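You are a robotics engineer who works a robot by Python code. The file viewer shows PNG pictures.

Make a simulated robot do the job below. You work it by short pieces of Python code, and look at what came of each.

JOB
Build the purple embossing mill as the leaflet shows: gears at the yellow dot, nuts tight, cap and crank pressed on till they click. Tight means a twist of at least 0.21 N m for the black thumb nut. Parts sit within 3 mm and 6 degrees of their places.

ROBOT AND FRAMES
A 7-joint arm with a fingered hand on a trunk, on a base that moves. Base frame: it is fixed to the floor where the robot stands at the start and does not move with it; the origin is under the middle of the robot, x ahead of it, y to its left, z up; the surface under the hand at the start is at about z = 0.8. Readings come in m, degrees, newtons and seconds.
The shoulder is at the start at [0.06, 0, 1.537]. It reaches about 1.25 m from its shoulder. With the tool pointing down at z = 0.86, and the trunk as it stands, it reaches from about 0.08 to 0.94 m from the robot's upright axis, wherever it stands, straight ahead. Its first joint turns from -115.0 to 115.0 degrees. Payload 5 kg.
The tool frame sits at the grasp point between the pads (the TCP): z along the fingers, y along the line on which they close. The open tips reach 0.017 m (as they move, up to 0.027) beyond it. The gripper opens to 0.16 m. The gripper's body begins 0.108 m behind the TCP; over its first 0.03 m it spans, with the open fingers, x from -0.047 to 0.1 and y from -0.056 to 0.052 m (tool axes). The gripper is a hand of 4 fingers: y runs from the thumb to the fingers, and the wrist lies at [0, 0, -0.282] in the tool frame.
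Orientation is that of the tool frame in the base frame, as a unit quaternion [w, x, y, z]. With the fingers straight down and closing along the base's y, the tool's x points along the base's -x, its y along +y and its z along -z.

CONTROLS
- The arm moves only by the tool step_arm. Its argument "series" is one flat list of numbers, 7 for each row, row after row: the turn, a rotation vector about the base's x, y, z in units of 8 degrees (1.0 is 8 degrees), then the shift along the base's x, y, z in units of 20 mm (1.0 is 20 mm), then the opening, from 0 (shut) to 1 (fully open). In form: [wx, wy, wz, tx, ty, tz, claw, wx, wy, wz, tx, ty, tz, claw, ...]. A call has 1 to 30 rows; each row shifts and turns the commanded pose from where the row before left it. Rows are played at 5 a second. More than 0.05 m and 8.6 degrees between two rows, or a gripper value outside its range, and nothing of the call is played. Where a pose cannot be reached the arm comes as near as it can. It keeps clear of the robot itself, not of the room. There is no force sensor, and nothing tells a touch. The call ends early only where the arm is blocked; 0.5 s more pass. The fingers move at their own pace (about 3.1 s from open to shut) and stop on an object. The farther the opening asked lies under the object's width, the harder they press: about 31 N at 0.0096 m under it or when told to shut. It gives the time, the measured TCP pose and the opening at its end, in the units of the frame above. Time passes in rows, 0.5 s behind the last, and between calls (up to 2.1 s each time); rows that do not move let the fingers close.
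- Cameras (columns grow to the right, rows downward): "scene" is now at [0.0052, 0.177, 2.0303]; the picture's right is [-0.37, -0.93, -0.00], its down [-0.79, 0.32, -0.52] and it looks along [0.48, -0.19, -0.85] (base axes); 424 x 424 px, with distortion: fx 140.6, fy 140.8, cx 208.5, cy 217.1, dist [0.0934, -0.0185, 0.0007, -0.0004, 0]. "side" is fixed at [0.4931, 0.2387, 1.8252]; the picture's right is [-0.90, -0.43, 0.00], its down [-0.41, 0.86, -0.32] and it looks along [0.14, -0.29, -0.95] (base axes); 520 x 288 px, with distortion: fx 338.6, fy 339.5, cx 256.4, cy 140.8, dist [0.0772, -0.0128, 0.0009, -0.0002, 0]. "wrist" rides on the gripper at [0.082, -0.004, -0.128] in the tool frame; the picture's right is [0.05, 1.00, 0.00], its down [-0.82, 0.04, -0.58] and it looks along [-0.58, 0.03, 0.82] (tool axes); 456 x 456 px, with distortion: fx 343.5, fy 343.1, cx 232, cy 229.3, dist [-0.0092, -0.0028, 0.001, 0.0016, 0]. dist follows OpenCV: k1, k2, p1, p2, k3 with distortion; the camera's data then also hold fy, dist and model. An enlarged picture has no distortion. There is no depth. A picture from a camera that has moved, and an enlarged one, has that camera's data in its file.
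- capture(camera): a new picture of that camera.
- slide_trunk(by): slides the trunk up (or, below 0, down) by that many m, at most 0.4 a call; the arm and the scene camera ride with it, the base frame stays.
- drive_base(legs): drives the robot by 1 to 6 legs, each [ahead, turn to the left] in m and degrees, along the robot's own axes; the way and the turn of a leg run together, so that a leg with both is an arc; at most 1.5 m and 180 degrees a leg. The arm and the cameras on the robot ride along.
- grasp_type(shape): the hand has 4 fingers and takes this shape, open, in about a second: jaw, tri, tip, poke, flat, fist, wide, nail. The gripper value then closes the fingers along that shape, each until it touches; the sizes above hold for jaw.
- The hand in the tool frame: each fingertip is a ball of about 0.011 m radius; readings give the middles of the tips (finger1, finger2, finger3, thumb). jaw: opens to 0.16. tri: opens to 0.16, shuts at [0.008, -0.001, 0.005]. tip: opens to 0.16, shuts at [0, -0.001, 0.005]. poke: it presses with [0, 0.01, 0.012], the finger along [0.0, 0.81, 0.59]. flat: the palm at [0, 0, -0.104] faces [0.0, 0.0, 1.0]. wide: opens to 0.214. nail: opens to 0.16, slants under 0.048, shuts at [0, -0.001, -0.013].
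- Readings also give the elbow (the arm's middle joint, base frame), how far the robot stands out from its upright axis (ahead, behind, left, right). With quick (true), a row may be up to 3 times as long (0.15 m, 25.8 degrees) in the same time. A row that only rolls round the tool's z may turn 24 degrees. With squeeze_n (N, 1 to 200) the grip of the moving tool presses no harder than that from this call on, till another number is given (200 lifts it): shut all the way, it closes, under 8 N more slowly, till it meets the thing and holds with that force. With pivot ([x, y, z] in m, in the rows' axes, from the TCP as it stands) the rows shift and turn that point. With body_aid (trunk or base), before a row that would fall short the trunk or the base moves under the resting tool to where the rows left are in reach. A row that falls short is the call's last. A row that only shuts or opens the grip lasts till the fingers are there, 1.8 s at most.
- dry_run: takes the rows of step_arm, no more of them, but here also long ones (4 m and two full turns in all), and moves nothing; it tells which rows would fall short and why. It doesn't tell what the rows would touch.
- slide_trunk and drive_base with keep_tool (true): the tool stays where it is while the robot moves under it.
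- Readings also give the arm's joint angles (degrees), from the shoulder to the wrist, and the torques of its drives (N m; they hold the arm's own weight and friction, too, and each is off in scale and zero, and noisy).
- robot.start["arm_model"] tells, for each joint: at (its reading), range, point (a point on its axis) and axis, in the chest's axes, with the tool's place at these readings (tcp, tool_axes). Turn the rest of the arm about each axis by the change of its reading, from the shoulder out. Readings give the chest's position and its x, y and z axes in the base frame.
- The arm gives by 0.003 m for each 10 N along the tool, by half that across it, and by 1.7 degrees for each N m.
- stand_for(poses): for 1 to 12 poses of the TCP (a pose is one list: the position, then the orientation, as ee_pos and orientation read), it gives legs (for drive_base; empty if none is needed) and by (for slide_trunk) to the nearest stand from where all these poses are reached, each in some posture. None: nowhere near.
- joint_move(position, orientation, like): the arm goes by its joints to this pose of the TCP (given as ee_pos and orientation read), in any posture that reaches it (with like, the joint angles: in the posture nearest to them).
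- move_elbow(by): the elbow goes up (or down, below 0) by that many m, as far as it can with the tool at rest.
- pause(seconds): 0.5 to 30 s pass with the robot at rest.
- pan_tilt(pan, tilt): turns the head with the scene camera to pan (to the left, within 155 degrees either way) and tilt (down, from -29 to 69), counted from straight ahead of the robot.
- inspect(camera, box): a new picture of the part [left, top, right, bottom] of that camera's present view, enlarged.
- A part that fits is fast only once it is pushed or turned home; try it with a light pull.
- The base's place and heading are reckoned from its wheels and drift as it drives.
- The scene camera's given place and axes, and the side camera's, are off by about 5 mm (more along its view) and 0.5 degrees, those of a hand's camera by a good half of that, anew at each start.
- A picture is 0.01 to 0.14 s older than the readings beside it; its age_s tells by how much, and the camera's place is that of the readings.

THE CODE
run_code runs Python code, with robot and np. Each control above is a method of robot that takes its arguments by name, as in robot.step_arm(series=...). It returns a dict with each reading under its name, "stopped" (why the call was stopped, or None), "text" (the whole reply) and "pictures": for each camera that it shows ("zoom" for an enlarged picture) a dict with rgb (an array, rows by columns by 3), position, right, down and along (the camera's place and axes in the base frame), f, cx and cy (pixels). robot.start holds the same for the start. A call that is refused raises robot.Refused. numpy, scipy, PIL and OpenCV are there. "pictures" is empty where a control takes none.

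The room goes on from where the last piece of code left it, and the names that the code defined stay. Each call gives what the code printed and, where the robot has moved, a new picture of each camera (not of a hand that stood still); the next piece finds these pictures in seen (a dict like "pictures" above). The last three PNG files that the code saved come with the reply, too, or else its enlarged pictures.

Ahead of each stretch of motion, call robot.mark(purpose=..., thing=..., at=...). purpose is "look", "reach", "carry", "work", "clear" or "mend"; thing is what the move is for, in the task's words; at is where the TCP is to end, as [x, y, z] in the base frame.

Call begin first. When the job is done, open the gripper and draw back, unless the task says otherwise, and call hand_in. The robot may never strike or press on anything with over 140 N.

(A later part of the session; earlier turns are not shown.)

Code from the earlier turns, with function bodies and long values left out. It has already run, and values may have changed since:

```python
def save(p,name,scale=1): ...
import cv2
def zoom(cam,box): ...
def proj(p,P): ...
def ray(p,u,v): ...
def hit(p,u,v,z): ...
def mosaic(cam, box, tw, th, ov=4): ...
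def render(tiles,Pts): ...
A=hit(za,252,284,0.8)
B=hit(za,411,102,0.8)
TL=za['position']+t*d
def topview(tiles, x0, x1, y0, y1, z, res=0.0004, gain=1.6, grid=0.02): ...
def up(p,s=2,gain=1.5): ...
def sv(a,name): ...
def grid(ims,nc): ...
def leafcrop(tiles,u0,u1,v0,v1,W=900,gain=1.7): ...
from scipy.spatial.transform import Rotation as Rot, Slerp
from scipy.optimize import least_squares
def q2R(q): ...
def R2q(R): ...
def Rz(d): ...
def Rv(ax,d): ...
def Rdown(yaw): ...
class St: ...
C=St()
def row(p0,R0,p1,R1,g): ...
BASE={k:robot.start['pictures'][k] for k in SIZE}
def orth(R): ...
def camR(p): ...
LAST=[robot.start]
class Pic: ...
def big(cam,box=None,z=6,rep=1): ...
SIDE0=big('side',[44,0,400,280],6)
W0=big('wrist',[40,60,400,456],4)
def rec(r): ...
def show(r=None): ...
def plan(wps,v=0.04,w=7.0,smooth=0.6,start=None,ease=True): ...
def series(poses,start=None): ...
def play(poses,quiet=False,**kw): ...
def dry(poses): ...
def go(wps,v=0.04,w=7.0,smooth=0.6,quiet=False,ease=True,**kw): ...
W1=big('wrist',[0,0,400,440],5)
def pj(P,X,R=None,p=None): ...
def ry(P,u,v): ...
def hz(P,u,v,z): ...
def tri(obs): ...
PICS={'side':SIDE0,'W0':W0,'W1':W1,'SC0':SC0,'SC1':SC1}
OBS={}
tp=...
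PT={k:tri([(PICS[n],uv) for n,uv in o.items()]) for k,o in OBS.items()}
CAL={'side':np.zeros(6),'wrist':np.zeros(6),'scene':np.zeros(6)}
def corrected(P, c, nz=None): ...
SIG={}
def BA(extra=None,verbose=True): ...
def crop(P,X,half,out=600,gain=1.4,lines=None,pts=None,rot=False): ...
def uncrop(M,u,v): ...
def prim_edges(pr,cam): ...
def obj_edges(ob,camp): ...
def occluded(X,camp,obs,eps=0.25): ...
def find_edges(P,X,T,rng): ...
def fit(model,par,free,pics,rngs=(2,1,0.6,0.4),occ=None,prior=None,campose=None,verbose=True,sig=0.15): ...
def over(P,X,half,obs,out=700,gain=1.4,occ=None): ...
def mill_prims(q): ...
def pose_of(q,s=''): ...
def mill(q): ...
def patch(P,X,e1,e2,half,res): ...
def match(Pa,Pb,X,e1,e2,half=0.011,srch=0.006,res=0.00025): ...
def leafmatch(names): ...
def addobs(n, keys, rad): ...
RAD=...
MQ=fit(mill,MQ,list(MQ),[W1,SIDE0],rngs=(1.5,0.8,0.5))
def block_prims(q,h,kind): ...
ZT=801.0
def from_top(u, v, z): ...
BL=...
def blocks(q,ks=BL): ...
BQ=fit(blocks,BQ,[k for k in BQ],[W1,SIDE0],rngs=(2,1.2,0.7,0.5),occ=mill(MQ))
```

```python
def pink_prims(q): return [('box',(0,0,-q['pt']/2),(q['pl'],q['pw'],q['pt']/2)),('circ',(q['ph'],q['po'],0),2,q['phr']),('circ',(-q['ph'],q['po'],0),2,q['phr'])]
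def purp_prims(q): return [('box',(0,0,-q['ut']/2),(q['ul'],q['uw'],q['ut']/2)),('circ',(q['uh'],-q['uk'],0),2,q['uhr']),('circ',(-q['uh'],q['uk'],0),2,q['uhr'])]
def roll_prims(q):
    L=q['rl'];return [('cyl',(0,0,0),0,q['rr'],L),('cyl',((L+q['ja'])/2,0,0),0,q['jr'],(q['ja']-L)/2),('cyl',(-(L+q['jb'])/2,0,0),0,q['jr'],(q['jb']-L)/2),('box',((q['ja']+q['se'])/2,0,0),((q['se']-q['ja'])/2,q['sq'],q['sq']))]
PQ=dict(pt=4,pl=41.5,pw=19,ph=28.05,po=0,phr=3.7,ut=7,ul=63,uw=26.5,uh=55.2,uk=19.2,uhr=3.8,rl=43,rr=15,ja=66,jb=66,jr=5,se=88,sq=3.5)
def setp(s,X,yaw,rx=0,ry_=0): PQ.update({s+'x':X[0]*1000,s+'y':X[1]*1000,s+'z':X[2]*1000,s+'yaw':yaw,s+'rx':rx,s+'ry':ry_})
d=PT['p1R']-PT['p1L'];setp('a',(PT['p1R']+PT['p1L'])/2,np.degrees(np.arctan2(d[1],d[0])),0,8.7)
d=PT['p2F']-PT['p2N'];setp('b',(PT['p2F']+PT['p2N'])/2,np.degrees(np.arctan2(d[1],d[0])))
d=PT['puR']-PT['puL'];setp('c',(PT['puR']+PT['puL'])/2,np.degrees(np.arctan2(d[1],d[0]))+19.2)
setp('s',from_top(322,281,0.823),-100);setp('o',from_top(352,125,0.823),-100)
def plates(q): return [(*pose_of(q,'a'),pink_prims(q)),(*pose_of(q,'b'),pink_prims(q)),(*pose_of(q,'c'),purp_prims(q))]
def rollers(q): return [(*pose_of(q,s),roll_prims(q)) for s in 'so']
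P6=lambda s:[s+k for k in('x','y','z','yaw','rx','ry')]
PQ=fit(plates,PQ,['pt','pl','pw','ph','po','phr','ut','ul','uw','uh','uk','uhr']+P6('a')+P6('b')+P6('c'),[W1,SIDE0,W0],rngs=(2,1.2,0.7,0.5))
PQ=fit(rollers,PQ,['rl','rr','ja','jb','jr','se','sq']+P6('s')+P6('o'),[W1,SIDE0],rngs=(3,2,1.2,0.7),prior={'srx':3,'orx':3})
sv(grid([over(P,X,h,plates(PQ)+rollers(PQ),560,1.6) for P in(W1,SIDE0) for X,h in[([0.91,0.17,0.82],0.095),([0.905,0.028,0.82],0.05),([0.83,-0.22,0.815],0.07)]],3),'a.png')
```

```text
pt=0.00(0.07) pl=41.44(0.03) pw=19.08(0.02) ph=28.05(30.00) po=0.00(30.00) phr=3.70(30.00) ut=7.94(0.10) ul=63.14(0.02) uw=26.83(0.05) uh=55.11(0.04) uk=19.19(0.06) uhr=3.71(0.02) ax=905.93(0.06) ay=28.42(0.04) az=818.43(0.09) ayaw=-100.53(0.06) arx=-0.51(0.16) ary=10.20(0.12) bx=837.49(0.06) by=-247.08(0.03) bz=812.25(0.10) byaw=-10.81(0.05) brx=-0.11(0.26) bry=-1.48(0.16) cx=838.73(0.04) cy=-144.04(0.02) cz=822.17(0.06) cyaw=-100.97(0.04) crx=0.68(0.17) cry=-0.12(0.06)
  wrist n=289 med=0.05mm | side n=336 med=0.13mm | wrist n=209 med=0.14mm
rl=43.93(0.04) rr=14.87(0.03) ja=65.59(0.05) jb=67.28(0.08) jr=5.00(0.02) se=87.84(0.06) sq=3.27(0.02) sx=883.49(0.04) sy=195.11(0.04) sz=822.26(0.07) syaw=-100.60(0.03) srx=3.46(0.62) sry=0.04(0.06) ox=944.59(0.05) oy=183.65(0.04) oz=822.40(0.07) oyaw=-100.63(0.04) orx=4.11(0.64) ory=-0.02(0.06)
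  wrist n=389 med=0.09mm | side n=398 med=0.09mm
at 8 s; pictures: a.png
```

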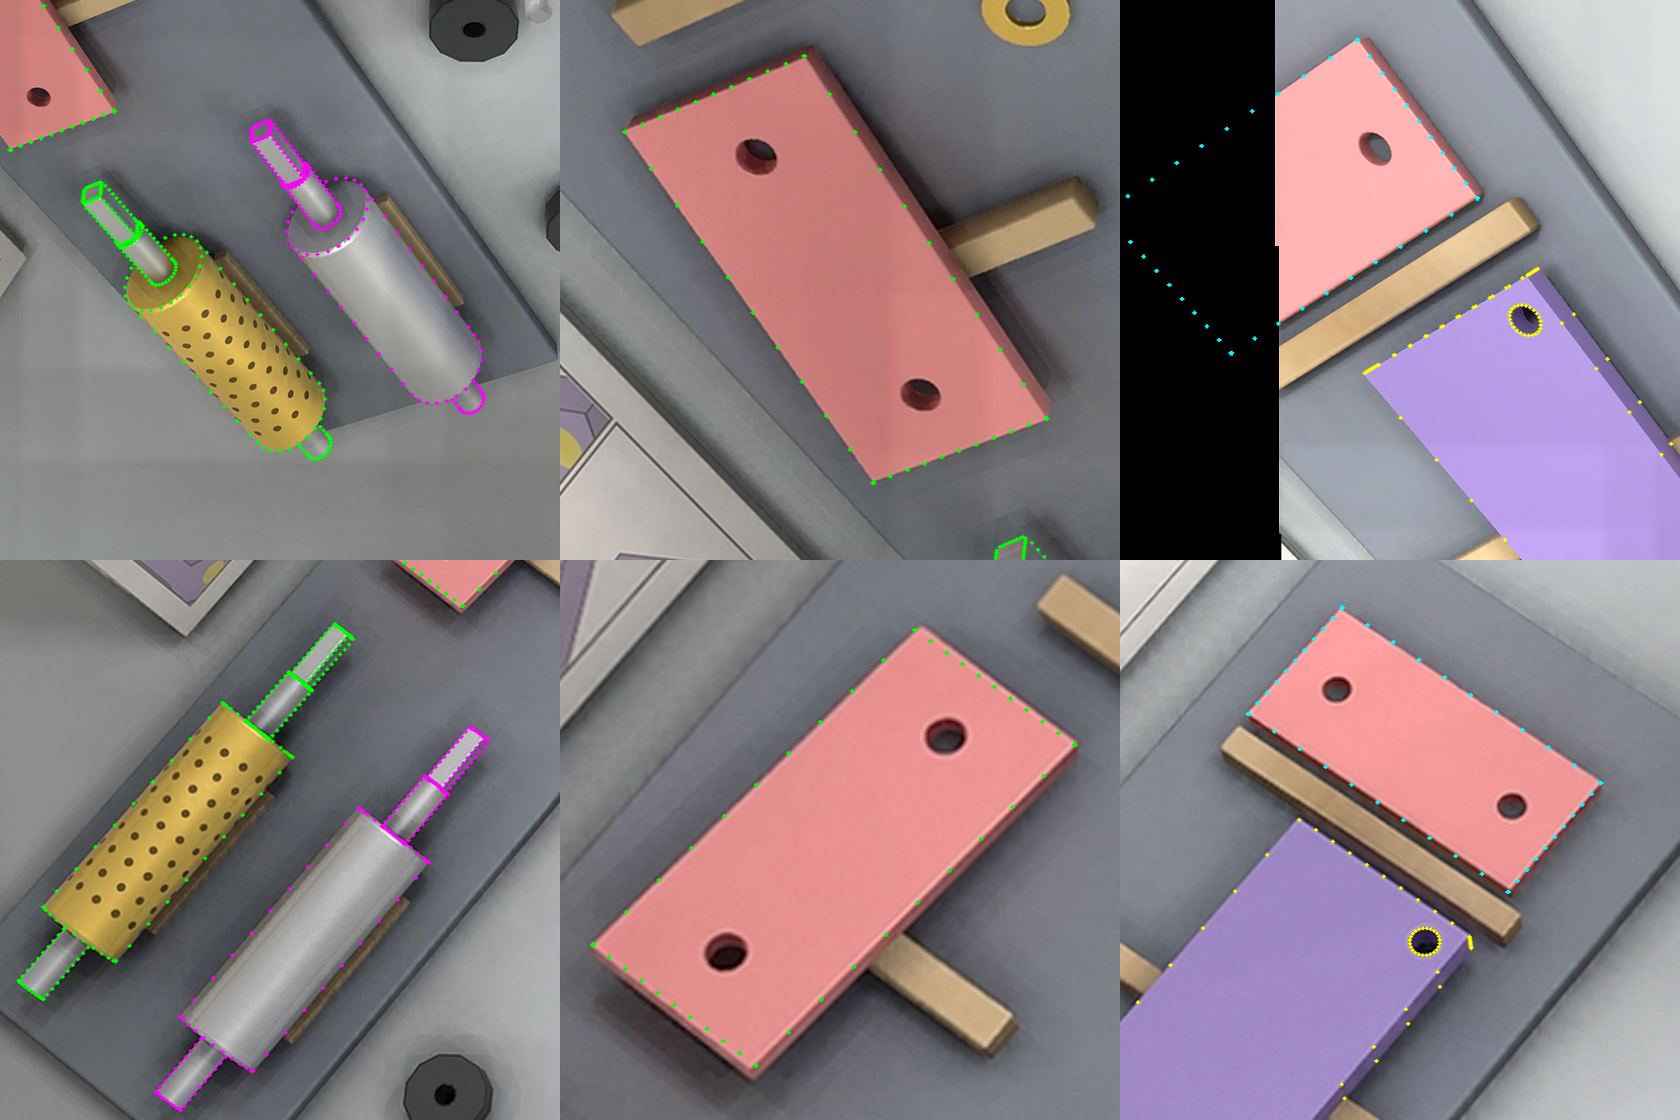

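```python
PQ['pt']=5
PQ=fit(plates,PQ,['pl','pw','ph','po','phr']+P6('a')+P6('b'),[W1,SIDE0,W0],rngs=(1.2,0.7,0.5))
FX=np.diag([1.,-1,-1])
Ra,ta=pose_of(PQ,'a')
Rg=Ra@FX;pg=ta+Ra@np.array([-0.024,0,0.003])
print(pg)
robot.mark(purpose='reach',thing='first pink plate',at=[float(x) for x in pg])
ps=plan([(pg+[-0.03,-0.015,0.12],Rg,0.35),(pg+[0,0,0.035],Rg,0.30,0.03)])
dry(ps);play(ps)
sv(np.zeros((8,8,3),np.uint8),'a.png')
```

```text
pl=41.88(0.03) pw=18.91(0.02) ph=28.05(0.03) po=-0.04(0.03) phr=3.60(0.02) ax=905.90(0.05) ay=28.43(0.03) az=818.61(0.07) ayaw=-101.49(0.08) arx=0.04(0.22) ary=8.74(0.11) bx=837.58(0.05) by=-247.13(0.03) bz=812.23(0.06) byaw=-10.78(0.05) brx=0.04(0.25) bry=-0.30(0.09)
  wrist n=334 med=0.06mm | side n=391 med=0.09mm | wrist n=250 med=0.09mm
[0.91052643 0.0512252  0.82522124]
13 rows: every row is in reach
t 11.4 stop None pos [0.9093, 0.0509, 0.8607] err mm [-1.2 -0.3  0.5] rot err [ 0.1   0.26 -0.06] grip 0.0486
 tips [[0.0307, 0.1243, -0.0142], [-0.0004, 0.0344, -0.0108], [-0.0302, 0.1216, -0.0119], [0.0002, -0.0371, -0.0139]] 
 q [17.4, 74.3, 36.0, 65.3, -35.2, 49.0, -150.2] tau [1.02, -49.34, 9.12, -10.0, 0.13, -0.09, 0.23] chest z 1.2881
at 11 s; pictures: scene, wrist, side, a.png
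```

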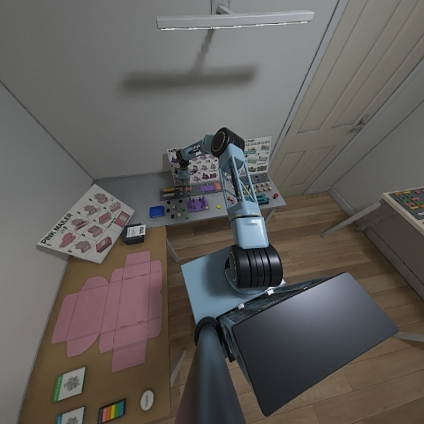

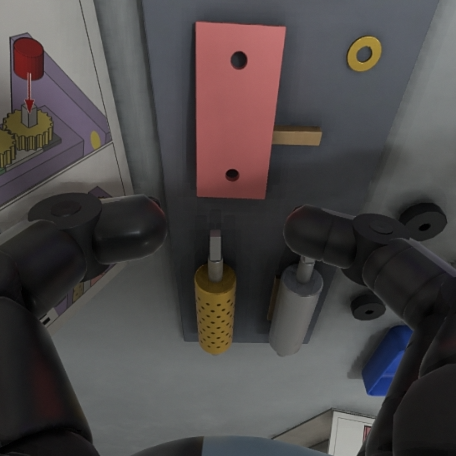

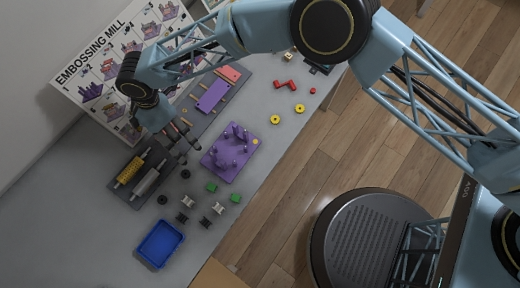

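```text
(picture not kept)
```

```python
def wpic(box=None,z=3):
    P=big('wrist',box,z);P.p,P.R=corrected(P,CAL['wrist']);return P
def spic(X,half=0.08,rep=1):
    uv=proj(BASE['side'],X)[0];h=half*338/1.03
    P=big('side',[uv[0]-h,uv[1]-h,uv[0]+h,uv[1]+h],6,rep);P.p,P.R=corrected(P,CAL['side']);return P
def cpic(X,half=0.1,rep=1):
    b=dict(BASE['scene']);b.update({k:seen['scene'][k] for k in('position','right','down','along')});uv=proj(b,X)[0];h=half*140/1.2
    P=big('scene',[uv[0]-h,uv[1]-h,uv[0]+h,uv[1]+h],6,rep);P.p,P.R=corrected(P,CAL['scene']);return P
def gam(a,g=0.55,gain=1.3): return (255*np.clip(a/255.*gain,0,1)**g).astype(np.uint8)
W2=wpic([0,0,456,380],3)
SD2=spic(C.p,0.08);SC2=cpic(C.p,0.1,2)
sv(gam(W2.rgb[450:1000]),'a.png')
sv(grid([crop(SD2,C.p+[0,0,0.02],0.075,800,2.2),crop(SC2,C.p+[0,0,0.03],0.13,800,2.2)],2),'b.png')
```

```text
at 11 s; pictures: a.png, b.png
```

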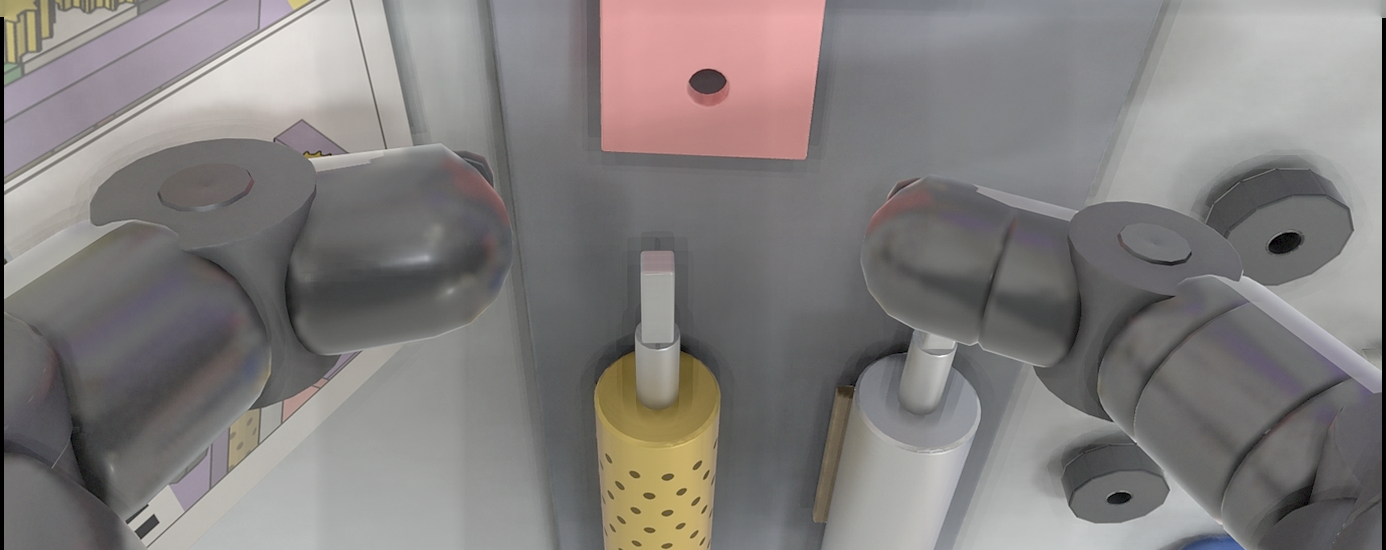

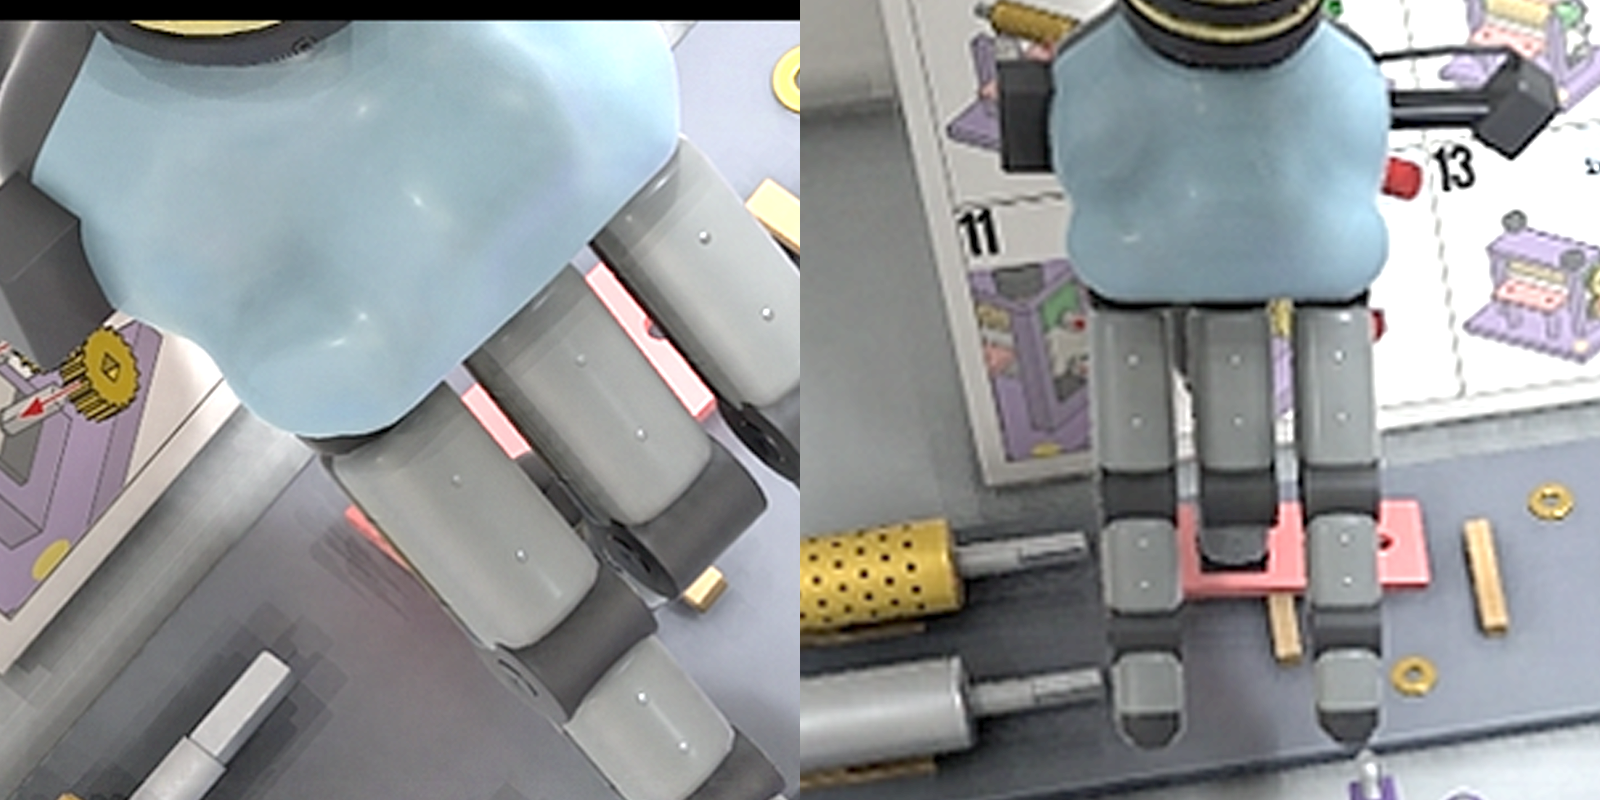

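```python
def toolhit(P,u,v,ax,val):
    o=P.eR.T@(P.p-P.ee);d=P.eR.T@ry(P,u,v);t=(val/1000-o[ax])/d[ax];return (o+t*d)*1000
print('thumb DIP',toolhit(W2,205,636,0,15),'edge',toolhit(W2,90,660,0,14),'finger DIP',toolhit(W2,1153,694,0,13),'edge',toolhit(W2,1242,720,0,12))
print('thumb nail',toolhit(W2,485,610,0,5),'finger nail',toolhit(W2,892,642,0,5))
Lp=np.array([PT[k] for k in PT if k[0]=='L']);lc=Lp.mean(0);ln=np.linalg.svd(Lp-lc)[2][2];ln*=np.sign(ln[2]);print(lc,ln)
def leafd(X): return (np.array(X)-lc)@ln
tips=np.array(LAST[0]['fingertips'])*1000
def tipsob(P,tips,rt=13,rf=11): return [(P.eR,P.ee,[('sph',tips[1],rf),('sph',tips[3],rt)])]
im=over(W2,W2.ee+W2.eR@[0,0,-0.012],0.06,tipsob(W2,tips),1200,2.5);sv(im[350:850],'a.png')
sv(gam(cv2.resize(W2.rgb,None,fx=.7,fy=.7)),'b.png')
for y,z in[(-62,-25),(-75,-50),(-85,-60)]:
    X=pg+Rg@np.array([0,y,z+16])/1000;print(y,z,leafd(X))
```

```text
thumb DIP [ 15.         -59.60730894 -24.71753097] edge [ 14.         -70.93103941 -29.17129481] finger DIP [ 13.          52.63250009 -25.7048523 ] edge [ 12.          62.44827598 -28.95466772]
thumb nail [  5.         -32.34673898   0.73747645] finger nail [ 5.         25.65114    -3.29061561]
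[ 1.02095967 -0.10858229  0.93859662] [-0.85456812  0.15441535  0.49585202]
-62 -25 0.013468349289171698
-75 -50 0.01452640748798856
-85 -60 0.010783997863123571
at 11 s; pictures: a.png, b.png
```

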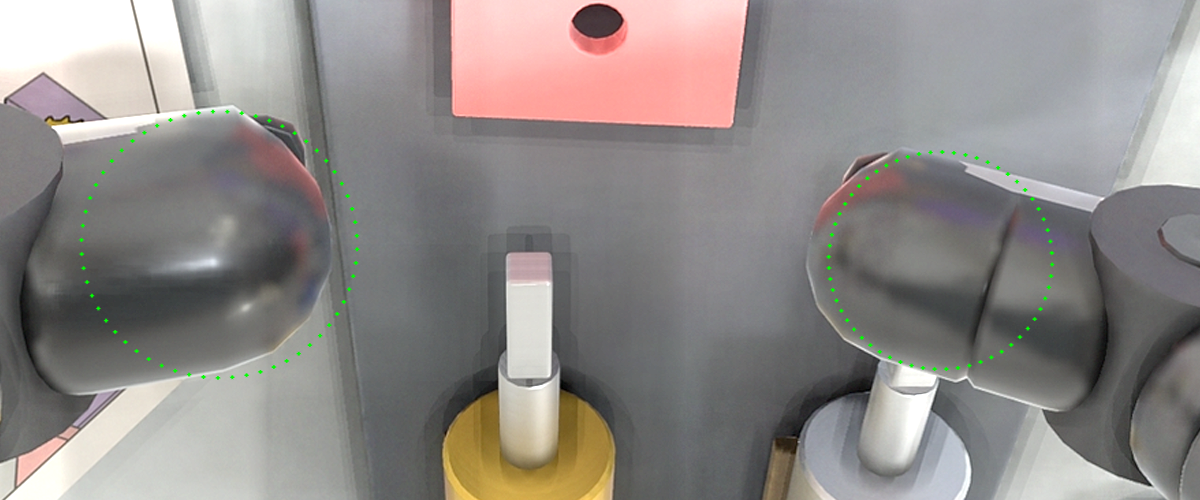

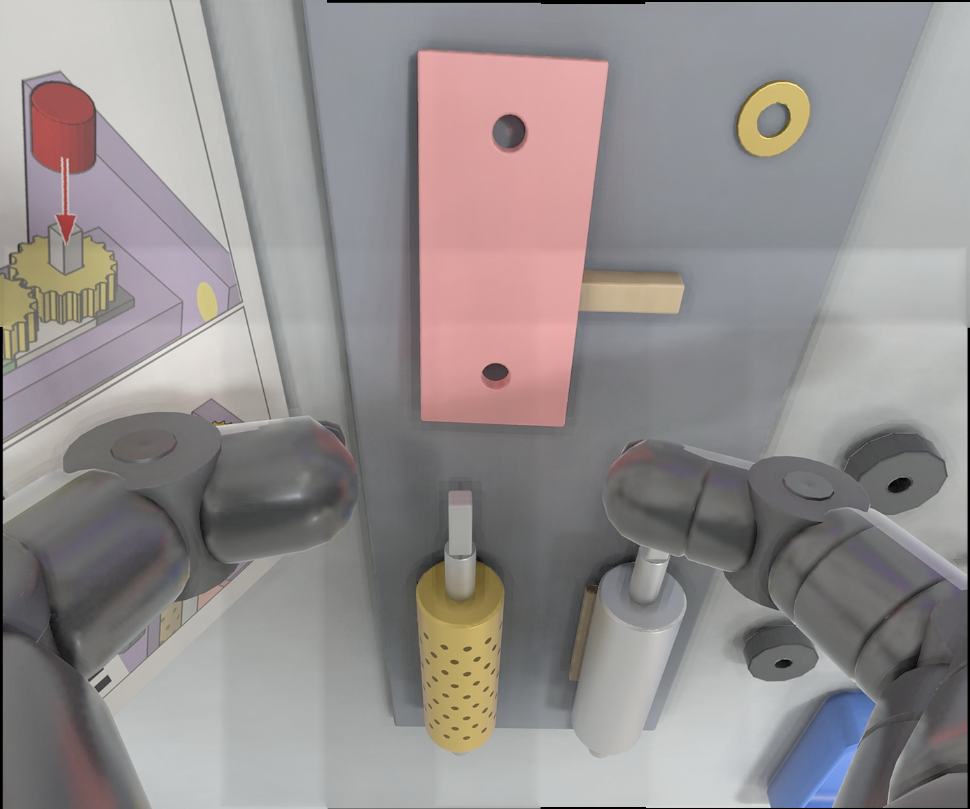

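```python
def sph_arc(c,r,cam,side,span=95,n=30):
    c=np.array(c,float);q=cam-c;D=np.linalg.norm(q);q=q/D;e1=np.array([0,side,0.]);e1-=q*(e1@q);e1/=np.linalg.norm(e1);e2=np.cross(q,e1)
    if e2[2]>0:e2=-e2
    th=np.radians(np.linspace(-35,span,n))[:,None];rr=r*np.sqrt(1-(r/D)**2)
    return c+q*r*r/D+rr*(np.cos(th)*e1+np.sin(th)*e2),-np.sin(th)*e1+np.cos(th)*e2
_pe=prim_edges
def prim_edges(pr,cam):
    if pr[0]=='arc': return [sph_arc(pr[1],pr[2],cam,pr[3],*pr[4:])]
    return _pe(pr,cam)
def fittips(P,span=70,dy=-2,rt=13,rf=11,verbose=True):
    t=np.array(P.rd['fingertips'])*1000
    q=dict(fx=t[1,0],fy=t[1,1]+dy,tx=t[3,0],ty=t[3,1]+dy,rt=rt,rf=rf)
    m=lambda q:[(P.eR,P.ee,[('arc',(q['fx'],q['fy'],t[1,2]),q['rf'],-1,span),('arc',(q['tx'],q['ty'],t[3,2]),q['rt'],1,span)])]
    q=fit(m,q,['fx','fy','tx','ty'],[P],rngs=(2,1,0.6),verbose=verbose)
    Xf=P.ee+P.eR@np.array([q['fx'],q['fy'],t[1,2]])/1000;Xt=P.ee+P.eR@np.array([q['tx'],q['ty'],t[3,2]])/1000
    return pj(P,[Xf,Xt]),t[[1,3]],m(q)
uv,tl,ob=fittips(W2);print(tl)
TIPOBS=[('W2',uv,tl)]
PICS['W2']=W2
for k,(u,v) in {'p1R':(509,131),'p1L':(496,376),'wash1':(774,119),'nut1':(900,485),'nut2':(784,663)}.items():OBS[k]['W2']=np.array([u,v])/0.7
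def addobs(n,keys,rad):
    P=PICS[n]
    for k in keys:
        X=hz(P,*OBS[k][n],PT[k][2])*1000 if n in OBS[k] else PT[k]*1000
        q=dict(x=X[0],y=X[1],z=X[2],yaw=0,r=rad[k])
        q=fit(lambda q:[(*pose_of(q),[('circ',(0,0,0),2,q['r'])])],q,['x','y','r'],[P],rngs=(1,0.6,0.4),prior={'r':0.2},verbose=False)
        uv=pj(P,np.array([q['x'],q['y'],q['z']])/1000)[0]
        print(k,np.round(uv-OBS[k].get(n,pj(P,PT[k])[0]),1),round(q['r'],2),end='; ');OBS[k][n]=uv
    print()
addobs('W2',['p1R','p1L','wash1'],RAD)
leafmatch(['W2'])
def ee_true(n,x=None):
    P=PICS[n];return P.ee,P.eR
MP=np.array([0.082,-0.004,-0.128]);
def mounts():
    ws=[P for P in PICS.values() if P.cam=='wrist']
    return np.array([P.eR.T@(P.p0-P.ee) for P in ws]),Rot.from_matrix([P.eR.T@P.R0 for P in ws])
a,b=mounts();print(a*1000,(b.mean().inv()*b).as_rotvec(degrees=True));MR=b.mean().as_matrix();print(MR.T)
def tipres(x,ps,X):
    c=x[6:12];p=MP+MR@c[:3]/1000;R=MR@Rot.from_rotvec(c[3:],degrees=True).as_matrix();r=[]
    for n,uv,tl in TIPOBS:
        P=PICS[n];r.append(((pj(P,tl/1000,R,p)-uv)/(P.f*0.6/150)).ravel())
    r.append([(np.mean([X['wash1'][2],X['wash2'][2]])-0.8096)/0.004])
    return np.concatenate(r)
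BA(tipres)
for k in tp:print(k,np.round(PT[k],4),end='; ')
sv(over(W2,W2.ee+W2.eR@[0,0,-0.012],0.06,ob,1200,2.5)[350:850],'a.png')
```

```text
fx=-0.28(0.09) fy=32.21(0.05) tx=0.62(0.08) ty=-39.73(0.04)
  wrist n=59 med=0.09mm
[[ -0.4  34.4 -10.8]
 [  0.2 -37.1 -13.9]]
p1R [-0.4  0.4] 3.35; p1L [-0.6  0.2] 3.81; wash1 [-0.9  1.5] 7.36; 
{'W2': 0}
[[  82.64413387   -4.91099927 -126.94486687]
 [  81.7165355    -4.52255986 -128.12323863]
 [  81.34864651   -4.7152579  -126.93547201]] [[-0.19928692  0.02235621 -0.16165072]
 [ 0.14023289  0.01946889  0.11959651]
 [ 0.05905363 -0.041825    0.04205388]]
[[ 0.05221333  0.99863594  0.00014134]
 [-0.81615109  0.04275373 -0.57625474]
 [-0.57547473  0.02997282  0.81727013]]
side [-1.81 -0.45 -0.58 -0.13 -0.15 -0.39] +- [2.81 3.09 2.08 0.17 0.16 0.12]
wrist [ 1.38  0.54  1.52 -0.06  0.2  -0.08] +- [0.52 0.48 1.25 0.1  0.11 0.14]
scene [-0.59  0.02  6.65 -0.01  0.04 -0.35] +- [4.5  4.44 3.28 0.19 0.19 0.18]
side 65 rms px 0.16 med 0.02 0
W0 16 rms px 0.04 med 0.03 [-0.01 -0.07 -0.01 -0.02  0.01 -0.06]
W1 21 rms px 0.25 med 0.04 [-0.07  0.17 -0.05 -0.    0.03  0.07]
SC0 37 rms px 0.05 med 0.03 [ 0.01  0.   -0.   -0.01 -0.01  0.01]
SC1 32 rms px 0.05 med 0.03 [-0.   -0.   -0.01 -0.    0.02  0.  ]
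W2 5 rms px 0.16 med 0.08 [ 0.06 -0.11  0.09  0.03  0.    0.01]
dot [ 0.6456 -0.0615  0.8123]; pinNR [ 0.6585 -0.021   0.8585]; pinNL [0.6679 0.0345 0.8585]; pinFL [0.7429 0.0216 0.8591]; pinFR [ 0.7336 -0.0336  0.8585]; studR [ 0.6727 -0.0506  0.9096]; studL [0.7289 0.0515 0.9088]; wash1 [0.8426 0.0116 0.8078]; wash2 [ 0.9005 -0.0572  0.8081]; p1L [0.9092 0.0584 0.8219]; p1R [0.8984 0.0039 0.8134]; puL [ 0.8667 -0.0908  0.8212]; puR [ 0.8083 -0.1919  0.8214]; p2F [ 0.8643 -0.2494  0.8115]; p2N [ 0.8091 -0.2392  0.8115]; nut1 [0.7924 0.1243 0.811 ]; nut2 [0.8151 0.2221 0.811 ]; gear1 [ 0.6216 -0.1591  0.8087]; gear2 [ 0.5652 -0.2289  0.8089]; cap [ 0.5523 -0.3063  0.8135];
at 11 s; pictures: a.png
```

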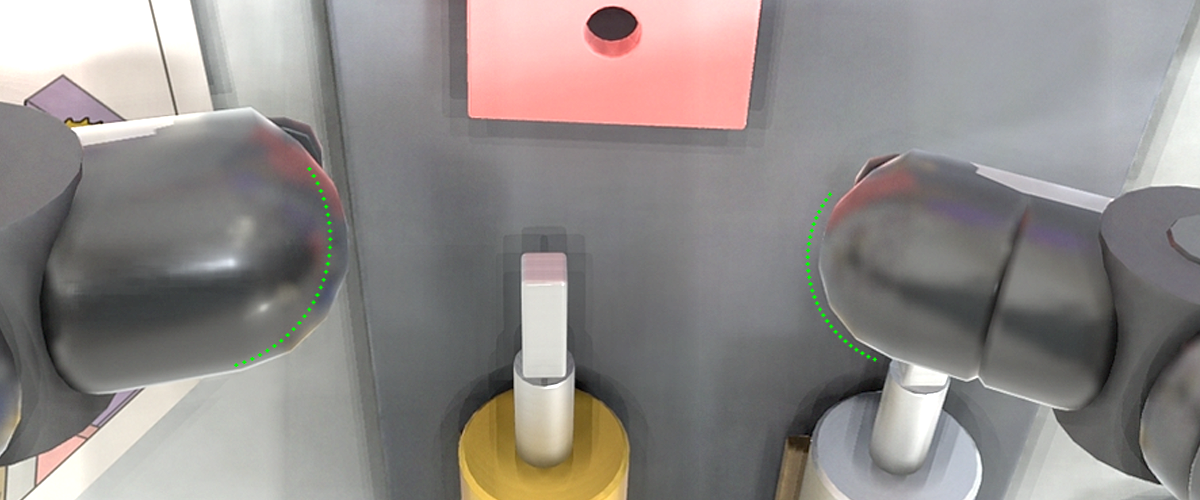

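```python
def shift(q,keys,d):
    for s in keys:
        for i,k in enumerate('xyz'):
            if s+k in q:q[s+k]+=d[i]
d=[-1.5,2.3,-0.9]
shift(MQ,[''],d);shift(PQ,'abcso',d);shift(BQ,BL,d);BQ['zt']-=0.9
MQ=fit(mill,MQ,['x','y','z','yaw'],[W1,SIDE0],rngs=(1.5,0.8,0.5))
PQ=fit(plates,PQ,P6('a')+P6('b')+P6('c'),[W1,SIDE0,W0,W2],rngs=(1.5,0.8,0.5))
PQ=fit(rollers,PQ,['rl','rr','ja','jb','jr','se','sq']+P6('s')+P6('o'),[W1,SIDE0,W2],rngs=(1.5,0.8,0.5))
BQ=fit(blocks,BQ,['zt']+[k+a for k in BL for a in('x','y','yaw')],[W1,SIDE0],rngs=(1.5,0.8,0.5),occ=mill(MQ))
Lp=np.array([PT[k] for k in PT if k[0]=='L']);lc=Lp.mean(0);ln=np.linalg.svd(Lp-lc)[2][2];ln*=np.sign(ln[2])
Ra,ta=pose_of(PQ,'a');Rg=Ra@FX
pg=ta+Ra@np.array([-0.026,0,-0.0025])-Rg@np.array([0,0,-0.0124+0.0035])
print(pg,leafd(pg+Rg@[0,-0.055,-0.025]))
err=np.array(LAST[0]['ee_pos'])-C.p
go([(pg-err*[1,1,0]+[0,0,0.012],Rg,0.275),(pg-err*[1,1,0],Rg,0.275,0.006)],v=0.014)
W3=wpic([0,60,456,300],3)
sv(gam(W3.rgb),'a.png')
```

```text
x=700.79(0.01) y=0.40(0.01) z=812.19(0.03) yaw=-99.60(0.01)
  wrist n=937 med=0.11mm | side n=964 med=0.22mm
ax=903.88(0.03) ay=31.28(0.03) az=817.61(0.05) ayaw=-101.38(0.05) arx=-0.08(0.18) ary=8.47(0.07) bx=836.79(0.05) by=-244.28(0.02) bz=811.46(0.06) byaw=-10.54(0.05) brx=-0.06(0.24) bry=-0.15(0.07) cx=837.56(0.04) cy=-141.32(0.02) cz=821.29(0.06) cyaw=-100.78(0.03) crx=0.50(0.10) cry=-0.23(0.05)
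  wrist n=334 med=0.07mm | side n=390 med=0.09mm | wrist n=249 med=0.09mm | wrist n=102 med=0.12mm
rl=43.90(0.03) rr=14.89(0.02) ja=65.60(0.04) jb=67.13(0.07) jr=4.97(0.01) se=87.81(0.05) sq=3.32(0.01) sx=880.91(0.02) sy=197.68(0.04) sz=821.04(0.03) syaw=-100.36(0.02) srx=3.80(0.58) sry=-0.06(0.03) ox=941.93(0.03) oy=186.47(0.04) oz=821.22(0.04) oyaw=-100.41(0.02) orx=4.89(0.43) ory=-0.12(0.03)
  wrist n=391 med=0.08mm | side n=411 med=0.10mm | wrist n=340 med=0.12mm
zt=798.26(0.02) k1x=735.68(0.02) k1y=242.85(0.03) k1yaw=-99.06(0.10) k2x=667.05(0.02) k2y=224.40(0.03) k2yaw=-104.01(0.08) w1x=741.57(0.02) w1y=193.80(0.02) w1yaw=-101.26(0.08) w2x=650.33(0.02) w2y=172.16(0.03) w2yaw=-103.43(0.08) g1x=701.12(0.02) g1y=125.99(0.03) g1yaw=-87.69(0.09) g2x=621.24(0.02) g2y=123.43(0.03) g2yaw=-83.39(0.10)
  wrist n=1043 med=0.06mm | side n=880 med=0.15mm
[0.90927759 0.05814172 0.81016399] 0.020183587482775114
t 13.1 stop None pos [0.9111, 0.0582, 0.8103] err mm [ 0.6 -0.3  0.1] rot err [ 0.23 -0.14 -0.1 ] grip 0.0425
 tips [[0.0301, 0.1203, -0.0112], [-0.0004, 0.0331, -0.0113], [-0.0296, 0.125, -0.0154], [-0.0002, -0.0337, -0.0145]] 
 q [16.0, 78.5, 34.9, 62.6, -36.0, 46.8, -150.4] tau [0.44, -48.16, 8.3, -10.19, 0.03, -0.31, 0.32] chest z 1.2881
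at 13 s; pictures: scene, wrist, side, a.png
```

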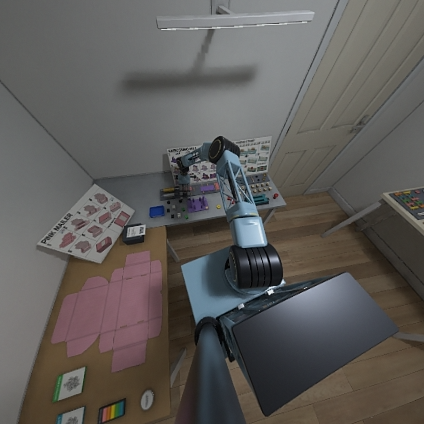

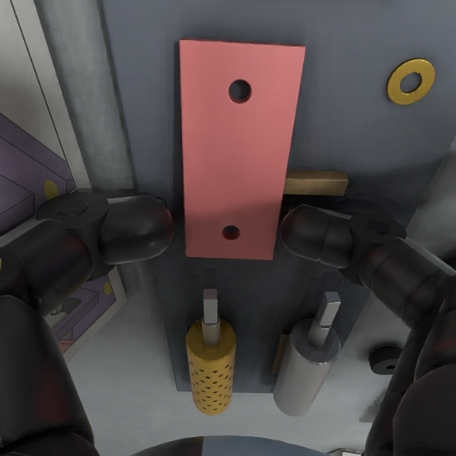

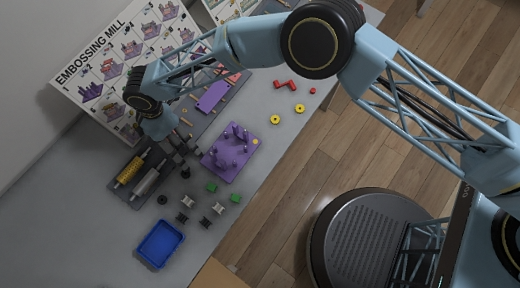

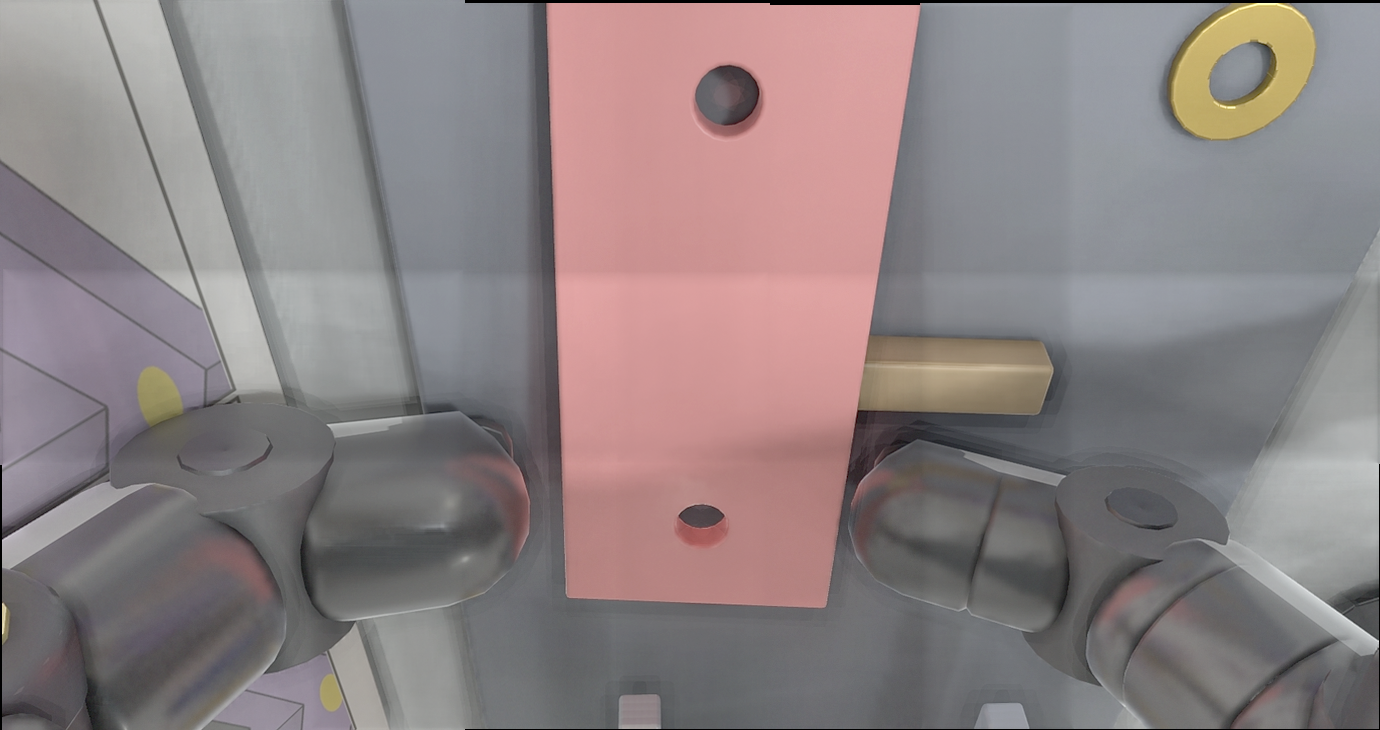

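```python
def intool(P,R,t):
    Rl=P.eR.T@R;return np.round(P.eR.T@(t-P.ee)*1000,2),np.round(Rot.from_matrix(Rl@FX).as_rotvec(degrees=True),2)
q=dict(PQ);q['ax']+=0
q=fit(lambda q:plates(q)[:1],q,P6('a'),[W3],rngs=(2,1,0.5,0.3))
print(intool(W3,*pose_of(q,'a')))
fittips(W3,dy=0)
SD3=spic([0.80,0.1,0.82],0.05);SC3=cpic([0.82,0.09,0.82],0.08,2)
sv(grid([crop(SD3,[0.80,0.1,0.82],0.05,600,2.2),crop(SC3,[0.82,0.09,0.82],0.08,600,2.2)],2),'a.png')
```

```text
ax=904.05(0.03) ay=30.98(0.10) az=818.09(0.19) ayaw=-101.41(0.07) arx=-0.03(0.41) ary=8.24(0.19)
  wrist n=82 med=0.05mm
(array([ 26.57,   1.49, -11.96]), array([-0.06,  0.49, -0.06]))
fx=0.93(0.08) fy=33.02(0.05) tx=1.24(0.08) ty=-34.68(0.04)
  wrist n=60 med=0.09mm
at 13 s; pictures: a.png
```

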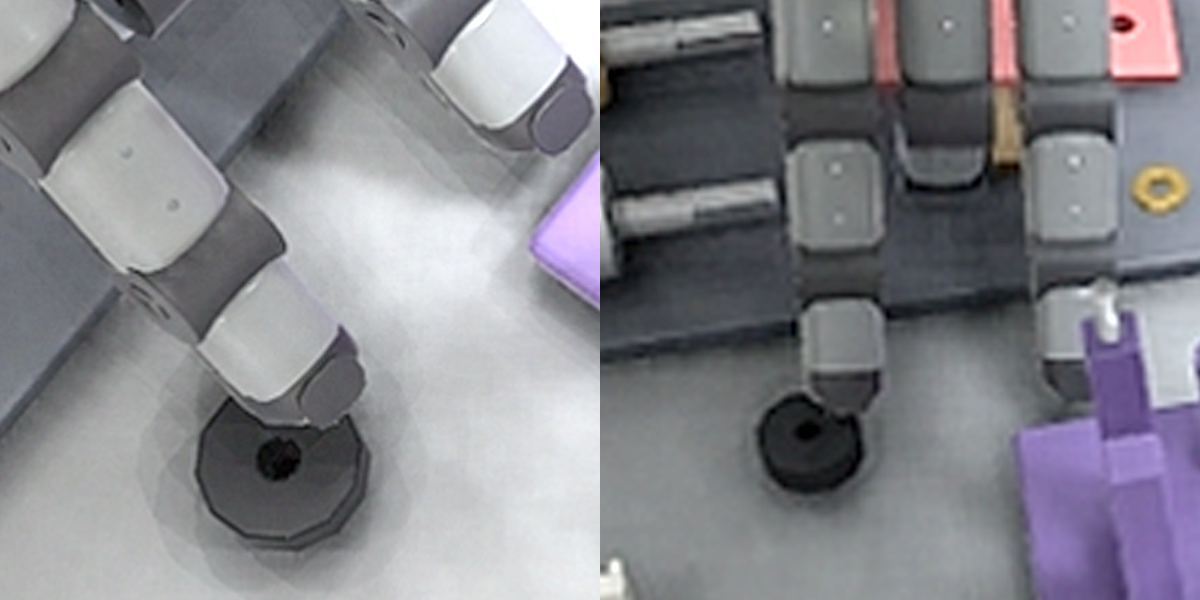

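```python
def hold(g,n=1,**kw): return play([(C.p,C.R,g)]*n,**kw)
p1=C.p+Rg@[0,0.0015,0]+[0,0,-0.0015]
play([(p1,C.R,C.g),(p1,C.R,0.0)],squeeze_n=12)
```

```text
t 14.6 stop None pos [0.9089, 0.0583, 0.8091] err mm [-0.1 -0.5  0.4] rot err [ 0.44  0.32 -0.07] grip 0.0334
 tips [[0.03, 0.1097, -0.0037], [0.0003, 0.0268, -0.012], [-0.0298, 0.1127, -0.0053], [-0.0008, -0.0293, -0.0145]] 
 q [16.0, 78.7, 35.0, 62.5, -35.8, 47.3, -150.6] tau [0.43, -47.84, 9.06, -10.07, 0.32, -0.57, 0.37] chest z 1.2882
at 15 s; pictures: scene, wrist, side
```

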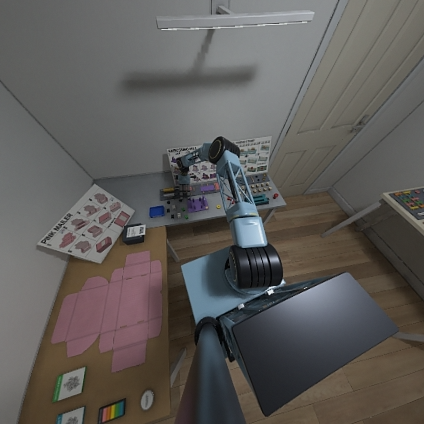

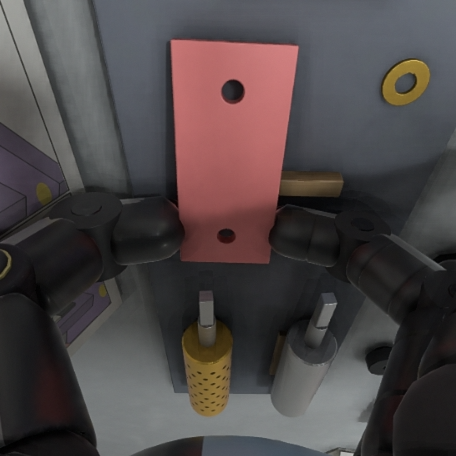

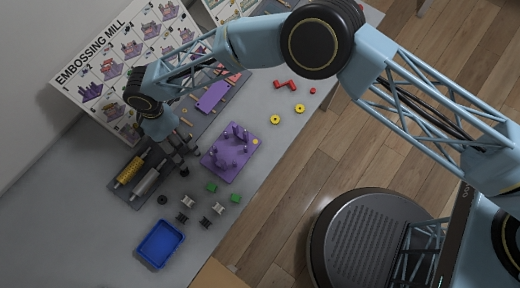

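```python
robot.mark(purpose='carry',thing='first pink plate',at=[0.743,0.02,0.848])
go([(C.p+[-0.002,0,0.012],None,0.0,0.006),(C.p+[-0.015,0,0.05],None,0.0,0.02)])
W4=wpic([100,0,380,300],3)
def fitheld(P,prims,Rl,tl,rngs=(3,1.5,0.7,0.4),prior=None,pics=None,occ=None,free=('x','y','z','rx','ry','rz'),verbose=True):
    """Rl,tl(mm): part pose in the tool frame"""
    q=dict(x=tl[0],y=tl[1],z=tl[2],rx=0,ry=0,rz=0)
    loc=lambda q:(Rot.from_rotvec([q['rx'],q['ry'],q['rz']],degrees=True).as_matrix()@Rl,np.array([q['x'],q['y'],q['z']]))
    eR,ee=true_ee(P)
    def m(q):
        R,t=loc(q);return [(eR@R,ee+eR@t/1000,prims)]
    t=np.array(P.rd['fingertips'])*1000
    fo=[(eR,ee,[('ssph',t[1],11.5),('ssph',t[3],13.5)])]+(occ or [])
    q=fit(m,q,list(free),pics or [P],rngs=rngs,occ=fo,prior=prior,verbose=verbose)
    R,t=loc(q)
    if verbose:print('  in tool: t',np.round(t,2),'rot',np.round(Rot.from_matrix(R@FX).as_rotvec(degrees=True),2))
    return R,t,m(q)
def mount():
    c=CAL['wrist'];return MP+MR@c[:3]/1000,MR@Rot.from_rotvec(c[3:],degrees=True).as_matrix()
def true_ee(P):
    p,R=mount();eR=P.R@R.T;return eR,P.p-eR@p
Rl,tl,ob=fitheld(W4,pink_prims(PQ),FX,[26.5,-1,-12])
SD4=spic([0.80,0.1,0.82],0.05)
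sv(grid([over(W4,ob[0][1],0.05,ob,700),crop(SD4,[0.80,0.1,0.82],0.05,500,2)],2),'a.png')
```

```text
t 16.4 stop None pos [0.8936, 0.0579, 0.8583] err mm [-0.4 -0.9 -0.4] rot err [ 0.41  0.01 -0.18] grip 0.033
 tips [[0.03, 0.0947, 0.0035], [0.0003, 0.0268, -0.012], [-0.0292, 0.0949, 0.0037], [-0.0008, -0.0293, -0.0145]] 
 q [17.7, 72.8, 35.4, 69.3, -35.4, 46.5, -148.5] tau [1.22, -47.35, 9.47, -10.53, 0.43, 0.01, 0.16] chest z 1.2881
x=25.86(0.04) y=-0.74(0.03) z=-8.48(0.15) rx=0.66(0.56) ry=-12.55(0.29) rz=-0.80(0.09)
  wrist n=87 med=0.06mm
  in tool: t [25.86 -0.74 -8.48] rot [  0.66 -12.55  -0.8 ]
at 16 s; pictures: scene, wrist, side, a.png
```

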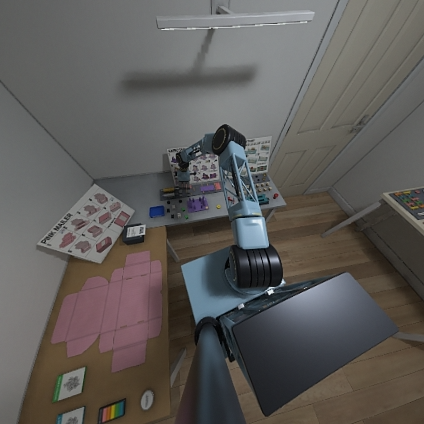

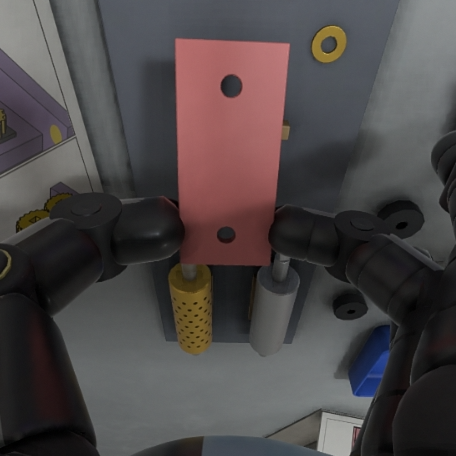

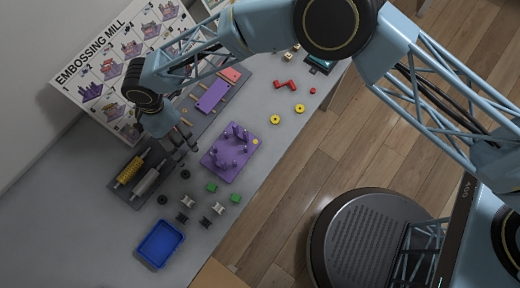

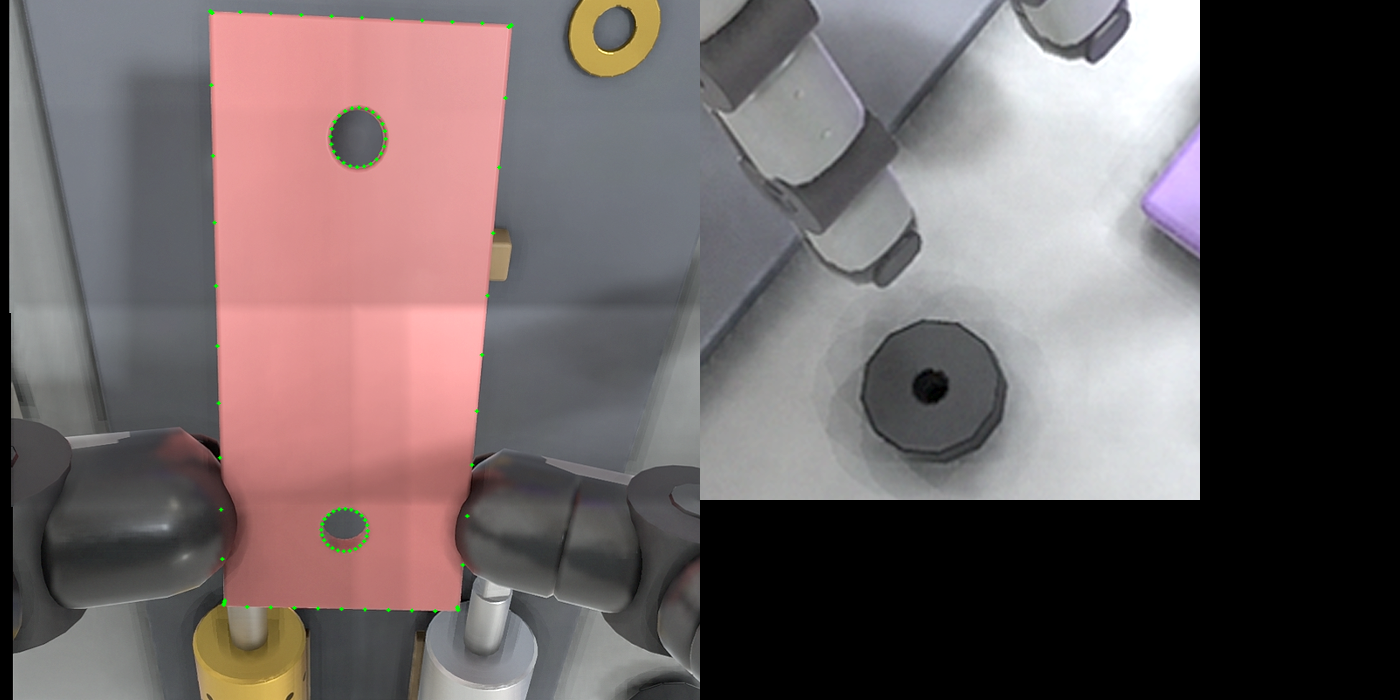

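```python
W5=wpic([100,0,380,300],3)
Rl,tl,ob=fitheld(W5,pink_prims(PQ),Rl,tl)
print(W5.p0,W4.p0)
SC5=cpic([0.88,0.04,0.86],0.1,1)
sv(crop(SC5,[0.88,0.04,0.86],0.1,700,2),'a.png')
```

```text
x=25.86(0.04) y=-0.74(0.03) z=-8.47(0.15) rx=-0.09(0.55) ry=-0.02(0.29) rz=-0.04(0.15)
  wrist n=87 med=0.06mm
  in tool: t [25.86 -0.74 -8.47] rot [  0.56 -12.57  -0.83]
[ 0.878  -0.0422  0.9733] [ 0.878  -0.0422  0.9733]
at 16 s; pictures: a.png
```

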